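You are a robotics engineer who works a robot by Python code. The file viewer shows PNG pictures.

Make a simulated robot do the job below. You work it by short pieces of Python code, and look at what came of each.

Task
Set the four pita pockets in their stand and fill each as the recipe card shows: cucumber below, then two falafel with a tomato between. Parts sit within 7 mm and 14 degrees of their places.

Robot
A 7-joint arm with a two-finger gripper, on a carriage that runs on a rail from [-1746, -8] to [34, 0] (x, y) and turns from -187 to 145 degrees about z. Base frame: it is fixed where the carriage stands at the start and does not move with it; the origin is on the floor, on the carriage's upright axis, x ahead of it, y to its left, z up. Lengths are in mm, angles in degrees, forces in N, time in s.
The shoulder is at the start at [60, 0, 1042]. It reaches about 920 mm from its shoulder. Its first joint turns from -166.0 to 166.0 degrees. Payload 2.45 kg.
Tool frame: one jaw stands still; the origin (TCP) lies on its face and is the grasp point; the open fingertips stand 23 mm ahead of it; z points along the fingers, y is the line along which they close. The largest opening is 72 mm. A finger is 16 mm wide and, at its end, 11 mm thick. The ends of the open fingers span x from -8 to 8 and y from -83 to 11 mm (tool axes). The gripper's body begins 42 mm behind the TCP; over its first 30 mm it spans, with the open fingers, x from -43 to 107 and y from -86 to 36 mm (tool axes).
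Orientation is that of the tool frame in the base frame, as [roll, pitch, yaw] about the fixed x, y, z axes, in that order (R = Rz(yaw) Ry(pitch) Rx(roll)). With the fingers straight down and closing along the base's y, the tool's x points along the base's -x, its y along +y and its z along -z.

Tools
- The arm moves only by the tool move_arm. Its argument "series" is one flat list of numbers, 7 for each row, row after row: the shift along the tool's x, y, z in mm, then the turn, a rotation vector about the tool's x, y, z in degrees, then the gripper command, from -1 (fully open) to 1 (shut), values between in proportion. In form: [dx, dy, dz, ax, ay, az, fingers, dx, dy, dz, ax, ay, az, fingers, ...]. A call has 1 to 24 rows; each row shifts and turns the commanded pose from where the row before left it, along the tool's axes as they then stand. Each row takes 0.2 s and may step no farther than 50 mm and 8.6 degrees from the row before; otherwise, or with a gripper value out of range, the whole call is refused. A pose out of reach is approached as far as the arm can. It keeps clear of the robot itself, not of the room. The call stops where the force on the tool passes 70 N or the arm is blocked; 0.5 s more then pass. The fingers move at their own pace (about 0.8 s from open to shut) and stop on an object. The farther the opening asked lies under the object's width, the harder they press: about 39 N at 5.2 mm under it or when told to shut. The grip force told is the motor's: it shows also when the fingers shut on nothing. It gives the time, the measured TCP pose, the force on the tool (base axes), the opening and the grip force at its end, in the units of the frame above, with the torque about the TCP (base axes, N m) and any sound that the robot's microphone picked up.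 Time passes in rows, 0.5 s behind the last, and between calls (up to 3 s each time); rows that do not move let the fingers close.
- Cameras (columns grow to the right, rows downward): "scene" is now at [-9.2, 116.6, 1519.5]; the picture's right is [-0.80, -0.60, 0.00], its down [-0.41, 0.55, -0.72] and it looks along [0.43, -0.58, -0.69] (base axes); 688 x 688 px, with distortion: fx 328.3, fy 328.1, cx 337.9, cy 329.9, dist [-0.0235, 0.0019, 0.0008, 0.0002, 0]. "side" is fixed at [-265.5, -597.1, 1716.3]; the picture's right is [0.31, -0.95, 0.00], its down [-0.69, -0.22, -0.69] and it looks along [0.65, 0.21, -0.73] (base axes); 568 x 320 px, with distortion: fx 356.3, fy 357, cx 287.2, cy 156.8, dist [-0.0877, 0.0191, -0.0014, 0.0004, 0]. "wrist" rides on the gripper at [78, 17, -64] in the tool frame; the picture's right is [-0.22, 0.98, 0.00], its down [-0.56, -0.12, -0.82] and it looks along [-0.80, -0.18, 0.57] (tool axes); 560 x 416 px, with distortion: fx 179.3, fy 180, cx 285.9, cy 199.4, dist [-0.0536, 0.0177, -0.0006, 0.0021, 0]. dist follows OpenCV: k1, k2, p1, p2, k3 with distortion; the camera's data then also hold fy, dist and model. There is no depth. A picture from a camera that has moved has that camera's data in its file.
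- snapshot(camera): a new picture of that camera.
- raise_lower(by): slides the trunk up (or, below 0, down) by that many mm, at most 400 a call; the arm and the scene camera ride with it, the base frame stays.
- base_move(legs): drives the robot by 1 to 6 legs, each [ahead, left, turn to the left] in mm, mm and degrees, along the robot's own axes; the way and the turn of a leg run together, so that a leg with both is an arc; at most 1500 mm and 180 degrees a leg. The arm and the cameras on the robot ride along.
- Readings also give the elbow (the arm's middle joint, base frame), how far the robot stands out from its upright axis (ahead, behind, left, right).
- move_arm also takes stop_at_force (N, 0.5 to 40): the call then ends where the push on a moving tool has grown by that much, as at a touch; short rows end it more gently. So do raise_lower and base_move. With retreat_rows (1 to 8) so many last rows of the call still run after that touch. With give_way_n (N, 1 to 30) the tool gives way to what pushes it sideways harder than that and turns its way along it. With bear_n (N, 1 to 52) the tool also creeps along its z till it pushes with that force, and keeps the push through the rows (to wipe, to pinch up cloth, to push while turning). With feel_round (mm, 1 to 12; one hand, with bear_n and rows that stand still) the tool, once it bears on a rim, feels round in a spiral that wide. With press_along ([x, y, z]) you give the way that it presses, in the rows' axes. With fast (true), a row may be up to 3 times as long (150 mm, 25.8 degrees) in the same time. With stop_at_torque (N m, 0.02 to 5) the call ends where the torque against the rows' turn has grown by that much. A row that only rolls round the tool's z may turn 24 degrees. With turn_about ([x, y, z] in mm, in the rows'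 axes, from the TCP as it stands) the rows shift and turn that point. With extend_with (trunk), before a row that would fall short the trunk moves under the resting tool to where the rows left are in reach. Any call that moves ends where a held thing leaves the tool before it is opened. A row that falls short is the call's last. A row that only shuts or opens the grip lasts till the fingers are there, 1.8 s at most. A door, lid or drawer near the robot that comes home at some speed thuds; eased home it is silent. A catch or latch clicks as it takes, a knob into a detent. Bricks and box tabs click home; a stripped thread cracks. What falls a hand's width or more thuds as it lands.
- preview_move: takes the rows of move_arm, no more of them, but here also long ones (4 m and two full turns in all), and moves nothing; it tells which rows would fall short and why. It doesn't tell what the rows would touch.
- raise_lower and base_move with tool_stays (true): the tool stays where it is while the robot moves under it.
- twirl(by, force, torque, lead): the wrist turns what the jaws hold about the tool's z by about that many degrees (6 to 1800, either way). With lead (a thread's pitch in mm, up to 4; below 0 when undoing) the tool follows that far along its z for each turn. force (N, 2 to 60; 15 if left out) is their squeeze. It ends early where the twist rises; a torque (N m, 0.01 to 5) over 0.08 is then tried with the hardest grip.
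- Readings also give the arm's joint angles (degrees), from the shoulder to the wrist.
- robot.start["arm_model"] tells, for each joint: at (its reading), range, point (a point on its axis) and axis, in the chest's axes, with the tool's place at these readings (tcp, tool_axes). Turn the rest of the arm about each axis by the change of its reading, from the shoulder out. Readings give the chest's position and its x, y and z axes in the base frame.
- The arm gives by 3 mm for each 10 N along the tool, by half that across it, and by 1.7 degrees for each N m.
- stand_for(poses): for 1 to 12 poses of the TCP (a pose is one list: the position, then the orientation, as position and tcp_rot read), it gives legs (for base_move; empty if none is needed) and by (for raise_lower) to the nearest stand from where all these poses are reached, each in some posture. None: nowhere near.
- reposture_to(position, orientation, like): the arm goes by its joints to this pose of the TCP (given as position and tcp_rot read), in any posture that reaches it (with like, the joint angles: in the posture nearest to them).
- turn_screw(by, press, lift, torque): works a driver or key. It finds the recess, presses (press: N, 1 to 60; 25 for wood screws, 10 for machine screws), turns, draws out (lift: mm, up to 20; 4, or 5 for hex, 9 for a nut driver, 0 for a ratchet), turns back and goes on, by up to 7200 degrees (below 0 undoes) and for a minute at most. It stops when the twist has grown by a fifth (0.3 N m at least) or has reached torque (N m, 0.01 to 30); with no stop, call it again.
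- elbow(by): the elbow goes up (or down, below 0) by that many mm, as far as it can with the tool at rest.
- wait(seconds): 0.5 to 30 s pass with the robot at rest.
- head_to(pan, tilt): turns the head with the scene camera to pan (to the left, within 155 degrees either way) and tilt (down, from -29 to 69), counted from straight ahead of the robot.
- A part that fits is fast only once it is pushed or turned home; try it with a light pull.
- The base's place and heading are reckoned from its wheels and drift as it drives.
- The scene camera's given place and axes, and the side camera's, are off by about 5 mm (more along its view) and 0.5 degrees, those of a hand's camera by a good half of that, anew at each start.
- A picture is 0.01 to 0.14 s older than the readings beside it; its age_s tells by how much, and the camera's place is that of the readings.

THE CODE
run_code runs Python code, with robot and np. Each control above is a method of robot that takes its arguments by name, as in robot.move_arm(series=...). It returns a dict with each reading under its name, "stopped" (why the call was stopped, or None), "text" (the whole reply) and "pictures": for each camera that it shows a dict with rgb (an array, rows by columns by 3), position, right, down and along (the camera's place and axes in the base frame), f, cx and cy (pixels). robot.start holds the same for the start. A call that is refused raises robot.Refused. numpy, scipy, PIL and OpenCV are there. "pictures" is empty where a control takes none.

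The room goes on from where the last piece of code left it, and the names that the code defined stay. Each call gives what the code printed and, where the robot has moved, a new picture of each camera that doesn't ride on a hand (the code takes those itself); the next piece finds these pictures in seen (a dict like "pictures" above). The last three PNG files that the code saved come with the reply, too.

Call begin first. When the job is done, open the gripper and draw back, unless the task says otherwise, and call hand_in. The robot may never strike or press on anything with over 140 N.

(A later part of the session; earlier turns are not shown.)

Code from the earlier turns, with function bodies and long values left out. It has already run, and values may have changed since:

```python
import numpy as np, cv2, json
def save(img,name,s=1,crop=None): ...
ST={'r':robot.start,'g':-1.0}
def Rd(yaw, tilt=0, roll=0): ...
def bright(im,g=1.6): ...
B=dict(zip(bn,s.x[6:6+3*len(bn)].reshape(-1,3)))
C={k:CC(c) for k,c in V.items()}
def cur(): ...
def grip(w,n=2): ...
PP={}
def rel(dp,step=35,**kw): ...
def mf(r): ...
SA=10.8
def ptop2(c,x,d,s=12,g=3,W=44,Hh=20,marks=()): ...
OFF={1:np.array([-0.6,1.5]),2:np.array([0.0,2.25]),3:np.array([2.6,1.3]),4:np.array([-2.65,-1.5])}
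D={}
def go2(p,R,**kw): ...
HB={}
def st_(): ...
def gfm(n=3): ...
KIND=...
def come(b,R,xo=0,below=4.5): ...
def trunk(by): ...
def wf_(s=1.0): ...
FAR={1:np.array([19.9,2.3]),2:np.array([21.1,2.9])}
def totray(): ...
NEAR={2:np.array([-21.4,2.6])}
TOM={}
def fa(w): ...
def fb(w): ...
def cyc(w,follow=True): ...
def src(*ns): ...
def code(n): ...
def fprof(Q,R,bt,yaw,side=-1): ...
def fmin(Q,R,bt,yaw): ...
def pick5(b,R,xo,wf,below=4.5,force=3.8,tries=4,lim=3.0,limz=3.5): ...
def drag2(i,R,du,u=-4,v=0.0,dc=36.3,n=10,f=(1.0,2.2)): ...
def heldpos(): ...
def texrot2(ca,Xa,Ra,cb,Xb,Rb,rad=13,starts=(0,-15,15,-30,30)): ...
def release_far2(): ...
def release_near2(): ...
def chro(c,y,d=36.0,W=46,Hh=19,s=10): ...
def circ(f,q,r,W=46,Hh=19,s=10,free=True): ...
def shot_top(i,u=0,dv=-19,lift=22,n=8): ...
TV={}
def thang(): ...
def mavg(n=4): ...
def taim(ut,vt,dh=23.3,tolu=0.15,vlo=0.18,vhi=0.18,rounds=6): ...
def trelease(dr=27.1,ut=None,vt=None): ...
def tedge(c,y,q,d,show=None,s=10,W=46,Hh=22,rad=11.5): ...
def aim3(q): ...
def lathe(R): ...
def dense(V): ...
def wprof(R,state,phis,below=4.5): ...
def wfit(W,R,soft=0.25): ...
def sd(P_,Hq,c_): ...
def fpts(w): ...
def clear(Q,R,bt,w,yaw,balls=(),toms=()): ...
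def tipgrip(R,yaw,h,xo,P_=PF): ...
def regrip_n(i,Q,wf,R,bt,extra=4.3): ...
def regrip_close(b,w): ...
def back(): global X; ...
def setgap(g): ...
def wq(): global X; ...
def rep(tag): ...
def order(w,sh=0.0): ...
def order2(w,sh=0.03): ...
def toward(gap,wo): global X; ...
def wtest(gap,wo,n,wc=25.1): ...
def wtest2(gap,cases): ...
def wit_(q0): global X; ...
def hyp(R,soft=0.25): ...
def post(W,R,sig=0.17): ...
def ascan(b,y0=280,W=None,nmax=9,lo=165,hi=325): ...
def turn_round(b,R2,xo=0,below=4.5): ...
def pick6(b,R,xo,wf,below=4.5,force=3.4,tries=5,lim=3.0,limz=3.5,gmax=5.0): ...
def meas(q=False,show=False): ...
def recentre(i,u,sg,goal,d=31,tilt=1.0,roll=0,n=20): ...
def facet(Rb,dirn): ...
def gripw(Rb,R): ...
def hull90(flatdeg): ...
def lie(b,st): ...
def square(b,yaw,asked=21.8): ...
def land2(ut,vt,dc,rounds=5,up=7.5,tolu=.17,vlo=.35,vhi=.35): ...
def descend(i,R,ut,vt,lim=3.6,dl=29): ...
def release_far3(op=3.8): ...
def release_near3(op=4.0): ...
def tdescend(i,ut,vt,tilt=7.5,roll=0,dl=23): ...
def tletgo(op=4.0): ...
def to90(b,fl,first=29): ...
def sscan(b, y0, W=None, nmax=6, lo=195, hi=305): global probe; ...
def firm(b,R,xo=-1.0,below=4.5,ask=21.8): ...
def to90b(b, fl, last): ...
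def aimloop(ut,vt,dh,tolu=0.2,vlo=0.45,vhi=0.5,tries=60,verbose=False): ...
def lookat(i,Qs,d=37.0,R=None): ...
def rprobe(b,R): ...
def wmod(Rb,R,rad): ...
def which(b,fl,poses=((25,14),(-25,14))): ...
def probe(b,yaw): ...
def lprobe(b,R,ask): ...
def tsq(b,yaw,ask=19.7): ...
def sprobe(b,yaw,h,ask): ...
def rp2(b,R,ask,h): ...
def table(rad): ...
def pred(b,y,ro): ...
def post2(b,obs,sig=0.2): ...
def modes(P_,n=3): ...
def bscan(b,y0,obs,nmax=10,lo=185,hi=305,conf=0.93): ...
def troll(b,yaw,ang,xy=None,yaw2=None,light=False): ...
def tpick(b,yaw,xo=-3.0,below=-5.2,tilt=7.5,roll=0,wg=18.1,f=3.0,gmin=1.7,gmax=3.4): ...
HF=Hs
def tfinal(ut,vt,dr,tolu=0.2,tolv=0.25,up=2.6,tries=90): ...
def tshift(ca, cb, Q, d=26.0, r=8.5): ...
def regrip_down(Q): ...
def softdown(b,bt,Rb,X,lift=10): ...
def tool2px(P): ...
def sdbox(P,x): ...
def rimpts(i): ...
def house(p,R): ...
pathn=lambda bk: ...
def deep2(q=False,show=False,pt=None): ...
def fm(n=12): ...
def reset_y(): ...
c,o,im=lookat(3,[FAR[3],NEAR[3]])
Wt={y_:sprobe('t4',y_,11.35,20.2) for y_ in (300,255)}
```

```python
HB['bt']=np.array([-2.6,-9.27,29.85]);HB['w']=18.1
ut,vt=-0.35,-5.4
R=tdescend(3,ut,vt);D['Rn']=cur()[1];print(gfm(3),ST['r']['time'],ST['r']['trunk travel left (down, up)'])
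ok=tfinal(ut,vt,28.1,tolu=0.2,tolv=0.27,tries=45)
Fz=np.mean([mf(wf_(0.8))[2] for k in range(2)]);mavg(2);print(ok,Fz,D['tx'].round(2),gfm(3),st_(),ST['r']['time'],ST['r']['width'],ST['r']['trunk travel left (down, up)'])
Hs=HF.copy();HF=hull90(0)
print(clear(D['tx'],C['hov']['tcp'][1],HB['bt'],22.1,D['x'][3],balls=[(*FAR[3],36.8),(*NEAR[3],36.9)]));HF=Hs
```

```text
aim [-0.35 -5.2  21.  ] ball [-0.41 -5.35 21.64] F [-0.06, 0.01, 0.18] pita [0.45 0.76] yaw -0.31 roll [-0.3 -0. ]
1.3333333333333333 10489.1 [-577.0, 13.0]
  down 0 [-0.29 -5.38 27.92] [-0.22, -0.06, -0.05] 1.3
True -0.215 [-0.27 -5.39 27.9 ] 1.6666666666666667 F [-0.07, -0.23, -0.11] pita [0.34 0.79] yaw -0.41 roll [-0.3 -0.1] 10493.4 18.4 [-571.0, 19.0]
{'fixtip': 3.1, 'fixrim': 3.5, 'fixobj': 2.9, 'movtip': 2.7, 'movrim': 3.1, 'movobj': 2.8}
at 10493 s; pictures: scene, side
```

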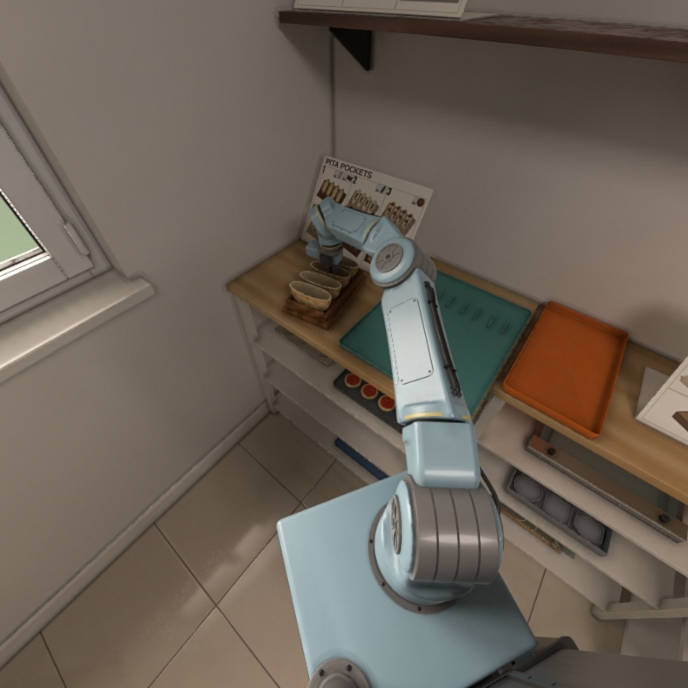

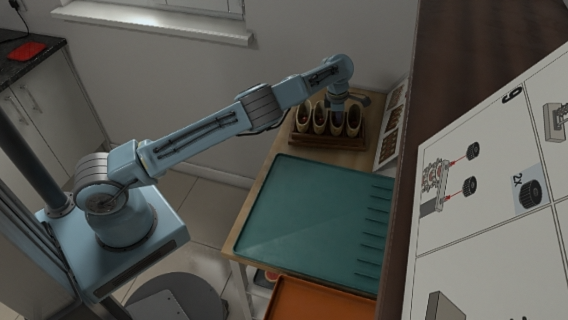

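```python
tletgo(4.0)
TOM[3]=HB['rest'][:2].copy();print(HB['rest'])
c=shot_top(3);TV['3b']=c;f=chro(c,c['y'],d=37)[0];print([circ(f,Q[3],13.2)[0] for Q in (FAR,NEAR)],[tshift(TV['3a'],c,Q[3]) for Q in (FAR,NEAR)])
save(np.vstack([ptop2(cc,cc['y'],37.2,s=10,marks=[(*FAR[3],13.2),(*NEAR[3],13.2),(*TOM[3],11.55)]) for cc in (TV['3a'],c)]),'a.png')
```

```text
dt 0.6 w 22.4
  ball [-0.3  -5.43 27.88] F [-0.08, -0.03, -0.01] pita [0.32 0.77] yaw -0.36 roll [-0.2 -0.1]
  ball [-0.12 -5.53 18.79] F [0, 0, 0] pita [0.39 0.78] yaw -0.34 roll [-0.4 -0.1]
  ball [-0.19 -4.19 -1.96] F [0, 0, 0] pita [0.48 0.78] yaw -0.31 roll [-0.5 -0.1]
[-0.27 -5.39 27.9 ]
   err [ 1.8  -0.48 -1.14] [-0.    0.    0.01]
fit 0.12 58 [  -0.3  -19.4 -117.9]
[array([21.26,  2.48, 13.25]), array([-22.54,   1.72,  13.13])] [(array([ 0.  , -0.07]), np.float64(0.96)), (array([-0.16, -0.07]), np.float64(0.96))]
at 10501 s; pictures: scene, side, a.png
```

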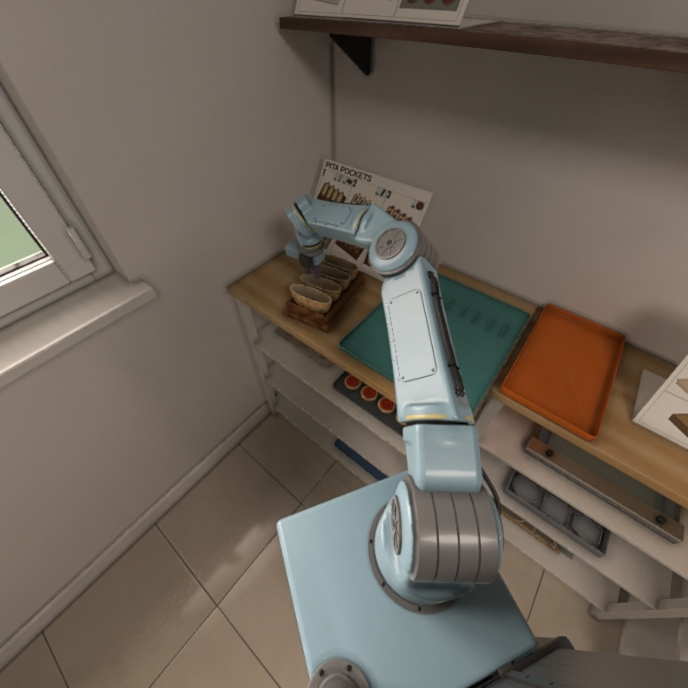

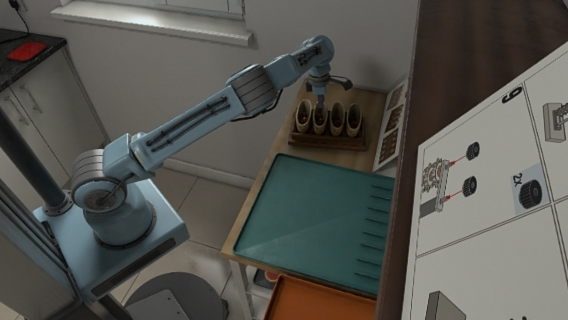

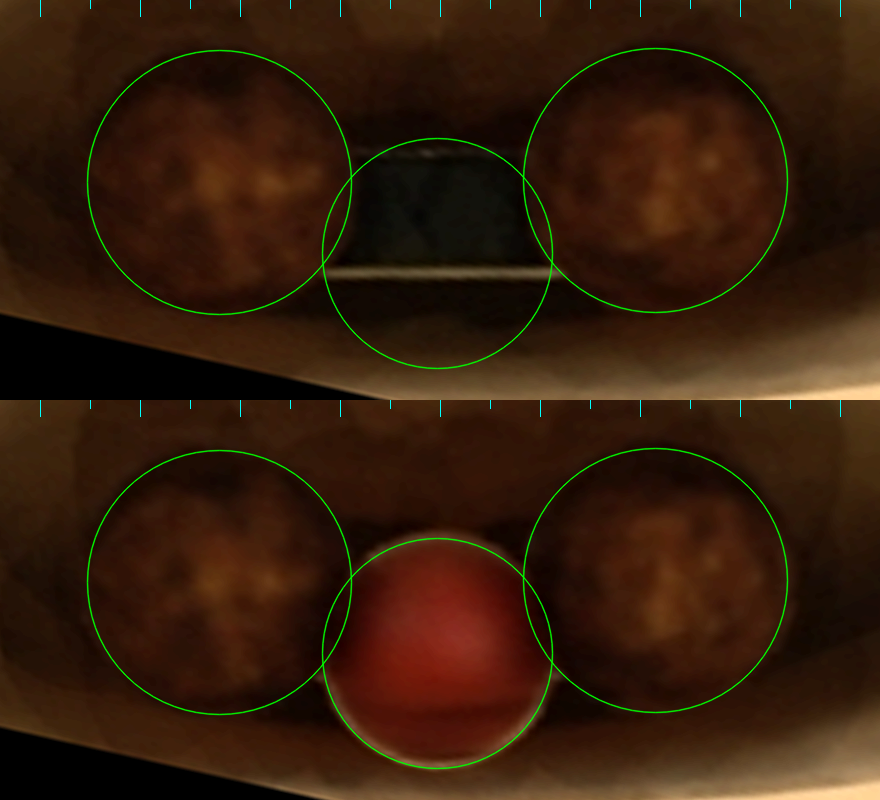

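```python
VS=[]
for u_ in (-42,42):
    c=shot_top(3,u=u_,dv=-17,lift=22,n=6);VS.append(c)
save(np.hstack([ptop2(c,c['y'],37.6,s=12,g=3,W=26,Hh=20,marks=[(-0.3,-5.2,11.45)]) for c in VS]),'a.png')
print(list(TV))
ims=[];TF={}
for i_ in (4,3,2,1):
    c=shot_top(i_,n=8);TF[i_]=c;f=chro(c,c['y'],d=37)[0]
    ref=[k for k in TV if k.startswith(str(i_)) and k[1] in 'bc']
    print(i_,[circ(f,Q[i_],13.2)[0] for Q in (FAR,NEAR)],ref,[tshift(TV[sorted(ref)[-1]],c,Q[i_]) for Q in (FAR,NEAR)] if ref else '',(c['y'][3]-SA).round(1),c['y'][4:].round(1))
    ims.append(ptop2(c,c['y'],37.2,s=7,marks=[(*FAR[i_],13.2),(*NEAR[i_],13.2),(*TOM[i_],11.55)]))
save(np.vstack(ims[::-1]),'b.png')
```

```text
fit 0.13 72 [ -42.   -17.3 -117.9]
fit 0.1 44 [  43.6  -18.3 -117.4]
[1, 2, 3, '2b', '3b', '1b', 4, '4a', '4b', '4c', '1c', '3c', '3d', '3f', '3a']
fit 0.15 58 [   2.5  -18.3 -116.7]
Traceback (most recent call last):
  File "code577", line 9, in <module>
    ref=[k for k in TV if k.startswith(str(i_)) and k[1] in 'bc']
                          ^^^^^^^^^^^^
AttributeError: 'int' object has no attribute 'startswith'
at 10507 s; pictures: scene, side, a.png
```

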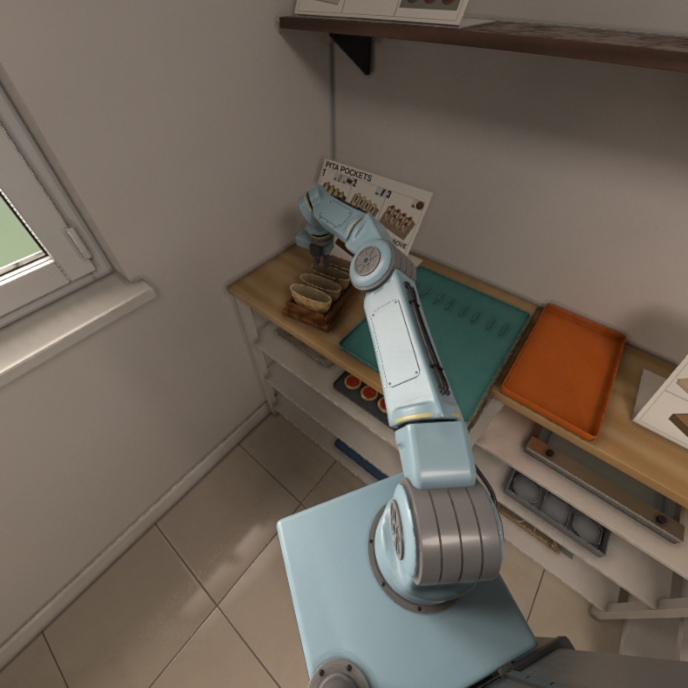

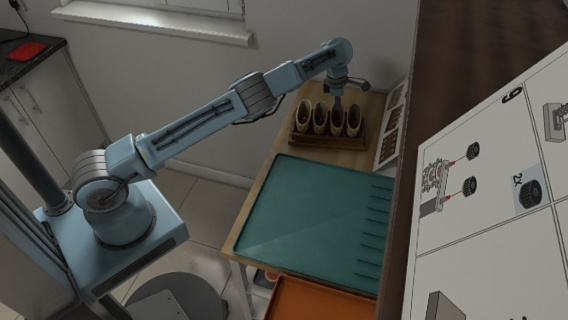

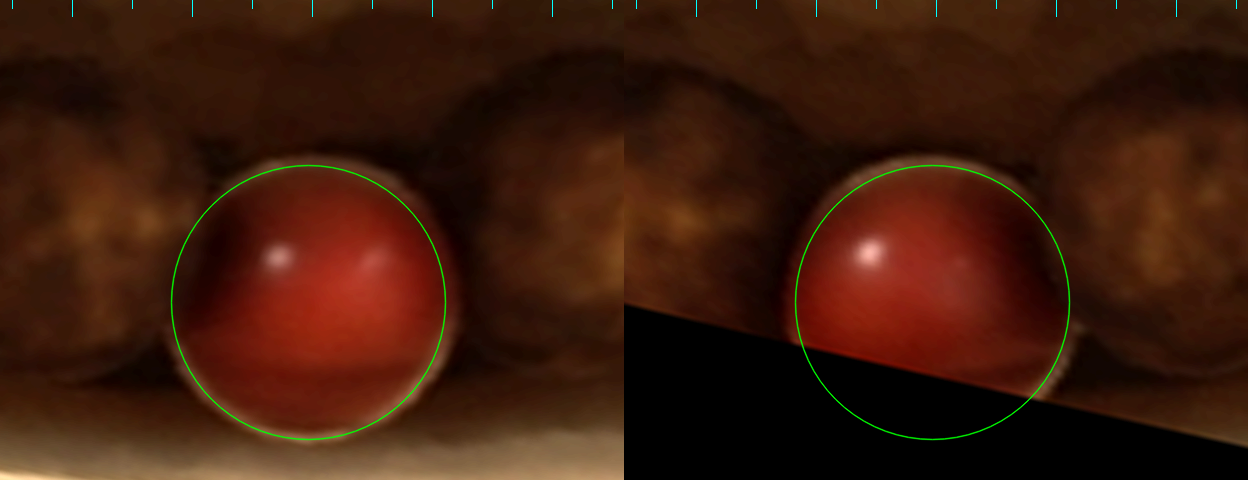

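```python
ims=[];TF={};REF={1:'1c',2:'2b',3:'3b',4:'4c'}
for i_ in (4,3,2,1):
    c=shot_top(i_,n=8);TF[i_]=c;f=chro(c,c['y'],d=37)[0]
    try: ts_=[tshift(TV[REF[i_]],c,Q[i_]) for Q in (FAR,NEAR)]
    except Exception as e: ts_=repr(e)
    print(i_,[circ(f,Q[i_],13.2)[0] for Q in (FAR,NEAR)],ts_,(c['y'][3]-SA).round(1),c['y'][4:].round(1))
    ims.append(ptop2(c,c['y'],37.2,s=7,marks=[(*FAR[i_],13.2),(*NEAR[i_],13.2),(*TOM[i_],11.55)]))
save(np.vstack(ims[::-1]),'b.png');print(OFF,{k:round(PP[k][3]-SA,1) for k in PP})
```

```text
fit 0.17 58 [   0.3  -18.5 -116.8]
4 [array([21.75,  2.19, 13.07]), array([-23.04,   2.58,  13.19])] [(array([-0.  ,  0.02]), np.float64(0.97)), (array([-0.01,  0.04]), np.float64(0.98))] -3.3 [ 0.1 -0. ]
fit 0.13 56 [   0.5  -17.8 -117.9]
3 [array([22.52,  1.99, 13.43]), array([-22.74,   1.8 ,  13.19])] [(array([-0.05,  0.01]), np.float64(0.97)), (array([-0.04,  0.04]), np.float64(0.96))] -0.1 [ 0.1 -0. ]
fit 0.15 56 [   0.5  -18.9 -116.3]
2 [array([22.65,  2.94, 13.49]), array([-22.27,   2.53,  13.2 ])] [(array([ 0.05, -0.02]), np.float64(0.98)), (array([0.04, 0.06]), np.float64(0.98))] -0.1 [ 0. -0.]
fit 0.11 59 [  -0.6  -19.5 -117.1]
1 [array([21.56,  2.45, 13.19]), array([-23.03,   2.43,  13.12])] [(array([ 0.02, -0.05]), np.float64(0.97)), (array([-0.02, -0.02]), np.float64(0.97))] -1.4 [0.1 0. ]
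{1: array([1.94, 0.34]), 2: array([1.82, 1.14]), 3: array([0.48, 0.78]), 4: array([0.05, 1.1 ])} {1: np.float64(-1.9), 2: np.float64(-0.6), 3: np.float64(-0.3), 4: np.float64(-3.4)}
at 10515 s; pictures: scene, side, b.png
```

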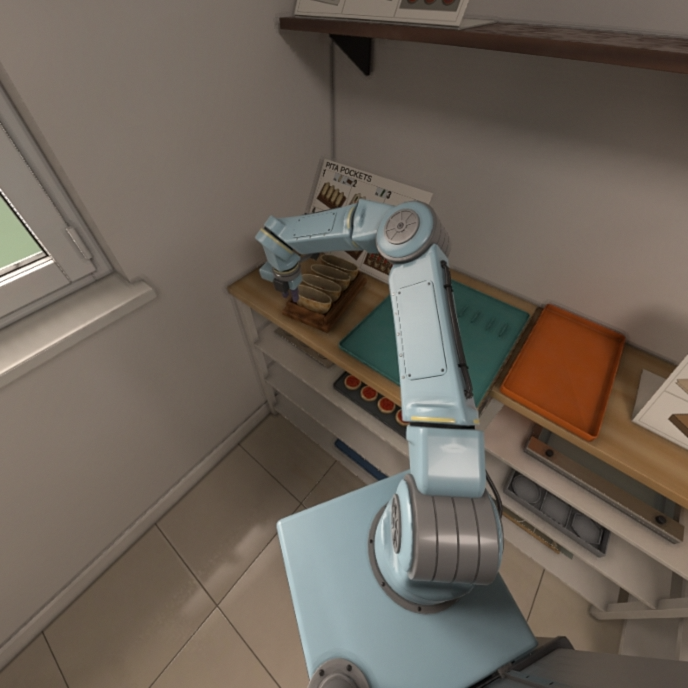

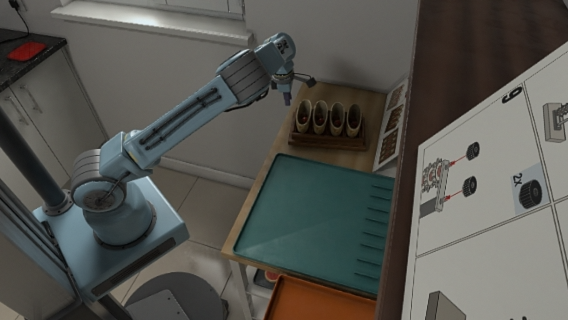

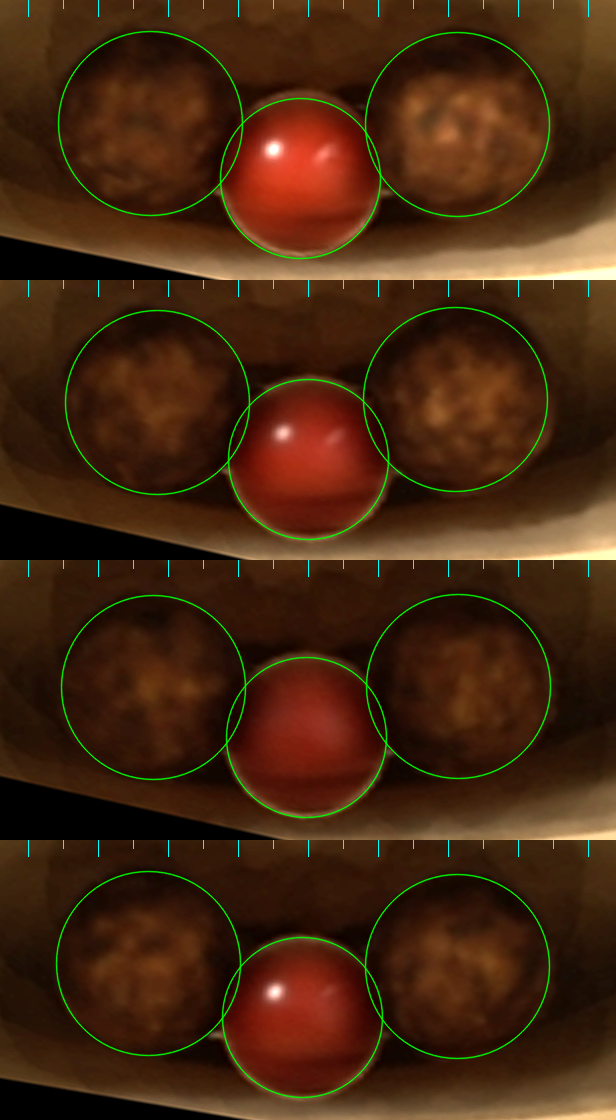

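```python
rel([-20,0,25],q=True)
for k in range(4): wf_(30)
c=shot_top(3,n=8);print([tshift(TV['3b'],c,Q[3]) for Q in (FAR,NEAR)])
save(ptop2(c,c['y'],37.2,s=9,marks=[(*FAR[3],13.2),(*NEAR[3],13.2),(*TOM[3],11.55)]),'a.png')
for i_ in (1,2,3,4):
    a=np.radians(PP[i_][3]-SA);Rz=np.array([[np.cos(a),-np.sin(a)],[np.sin(a),np.cos(a)]]);o=OFF[i_]+[-0.8,0.3];out=[]
    for Q,nom,dz in ((FAR[i_],(25.2,0),1),(NEAR[i_],(-25.2,0),1),(TOM[i_],(0,0),0.3)):
        out.append((round(float(np.hypot(np.linalg.norm(Q-nom),dz)),1),round(float(np.hypot(np.linalg.norm(Rz@Q+o-nom),dz)),1)))
    print(i_,'pita',o.round(1),round(np.degrees(a),1),'far/near/tomato (pita frame, stand frame)',out)
```

```text
fit 0.12 55 [   0.7  -17.6 -116.5]
[(array([0., 0.]), np.float64(0.97)), (array([-0.01,  0.01]), np.float64(0.96))]
1 pita [1.1 0.6] -1.9 far/near/tomato (pita frame, stand frame) [(4.5, 3.6), (3.6, 5.4), (5.6, 4.8)]
2 pita [1.  1.4] -0.6 far/near/tomato (pita frame, stand frame) [(5.2, 5.3), (4.6, 6.4), (5.6, 4.3)]
3 pita [-0.3  1.1] -0.3 far/near/tomato (pita frame, stand frame) [(4.3, 5.0), (3.8, 4.2), (5.4, 4.4)]
4 pita [-0.8  1.4] -3.4 far/near/tomato (pita frame, stand frame) [(4.5, 5.1), (3.4, 5.4), (5.4, 4.3)]
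at 10638 s; pictures: scene, side, a.png
```

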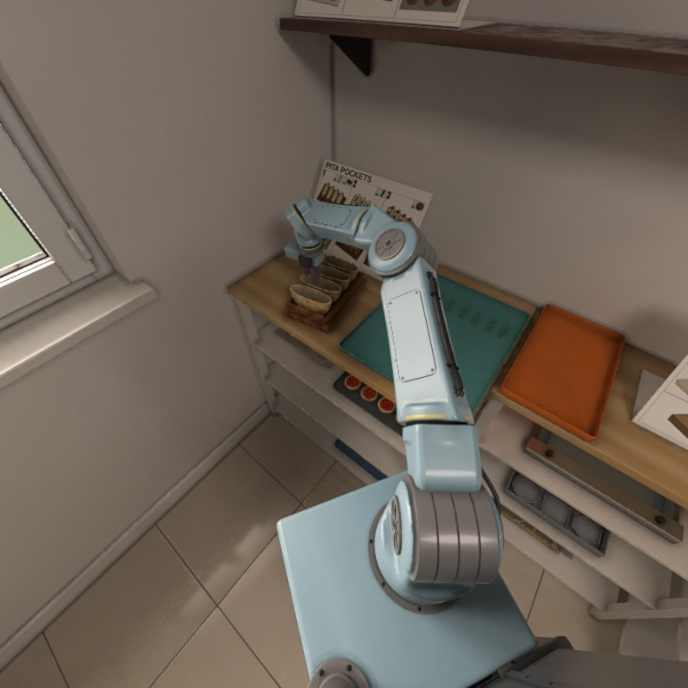

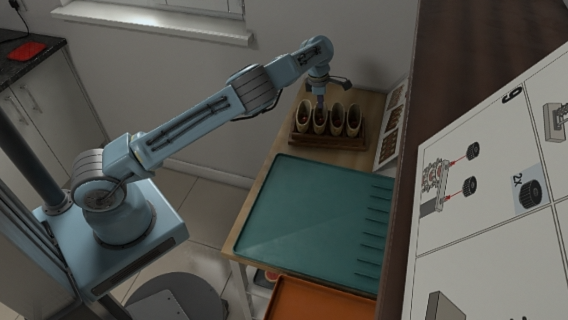

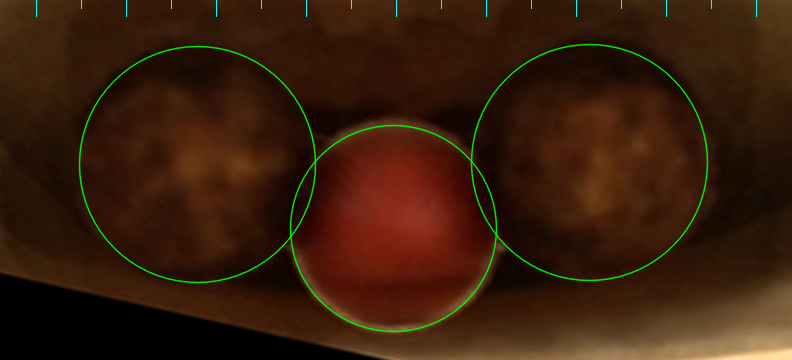

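```python
rel([-15,5,45],q=True);go2([480,-400,1060],cur()[1]);go2([340,-330,1080],Rd(280));grip(72,6)
wf_(2)
s=robot.snapshot(camera='side')['pictures']['side']
save(cv2.resize(bright(s['rgb'],1.5)[80:170,270:400],None,fx=7,fy=7,interpolation=cv2.INTER_CUBIC),'s.png');print(ST['r']['text'])
```

```text
t 10644.0 pos [339.2, -333.4, 1079.1] F [-0.3, -0.7, -0.3] w 71.9 gf 0.1 J [74, 40, 79, 121, -66, 70, -120] 
time: 10646.0
position: [339.2, -333.4, 1079.1]
tcp_rot: [-179.7, 0.0, -79.9]
wrist_force: [-0.3, -0.4, -0.3]
mean force: [0.04, 0.1, 0.04]
moment: [-0.03, -0.02, -0.01]
width: 71.9
grasp_force: 0.1
joint angles: [74.9, 40.4, 79.0, 121.5, -66.7, 70.0, -120.5]
elbow: [47.0, -298.6, 1401.0]
trunk travel left (down, up): [-581.0, 9.0]
robot x, y, heading: [29.8, -2.4, -30.3]
stands out: [509.0, 1767.0, 223.0, 1124.0]
chest position: [31.3, -0.4, 1097.8]
chest axes: [[0.8605, -0.5095, 0.0], [0.5095, 0.8605, 0.0], [0.0, 0.0, 1.0]]
head pan, tilt: [-20.0, 48.0]
at 10646 s; pictures: scene, side, s.png
```

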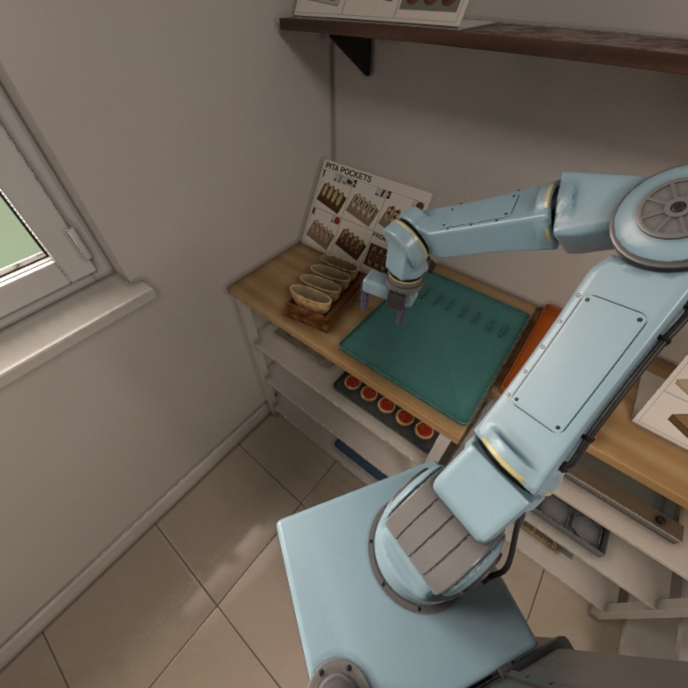

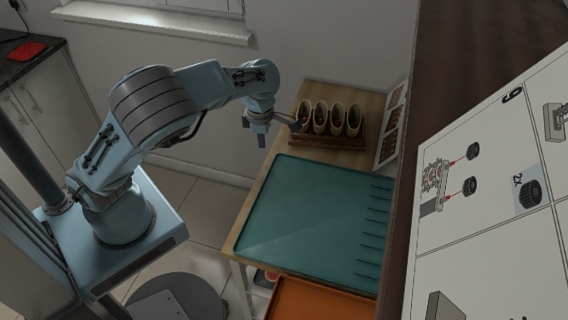

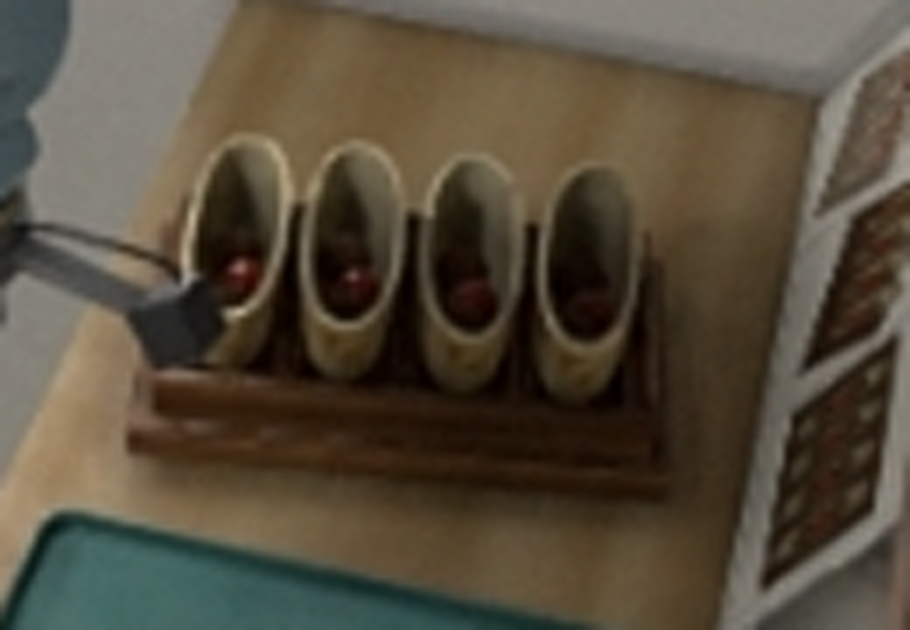

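Request:
hand_in()

```text
Handed in.
```

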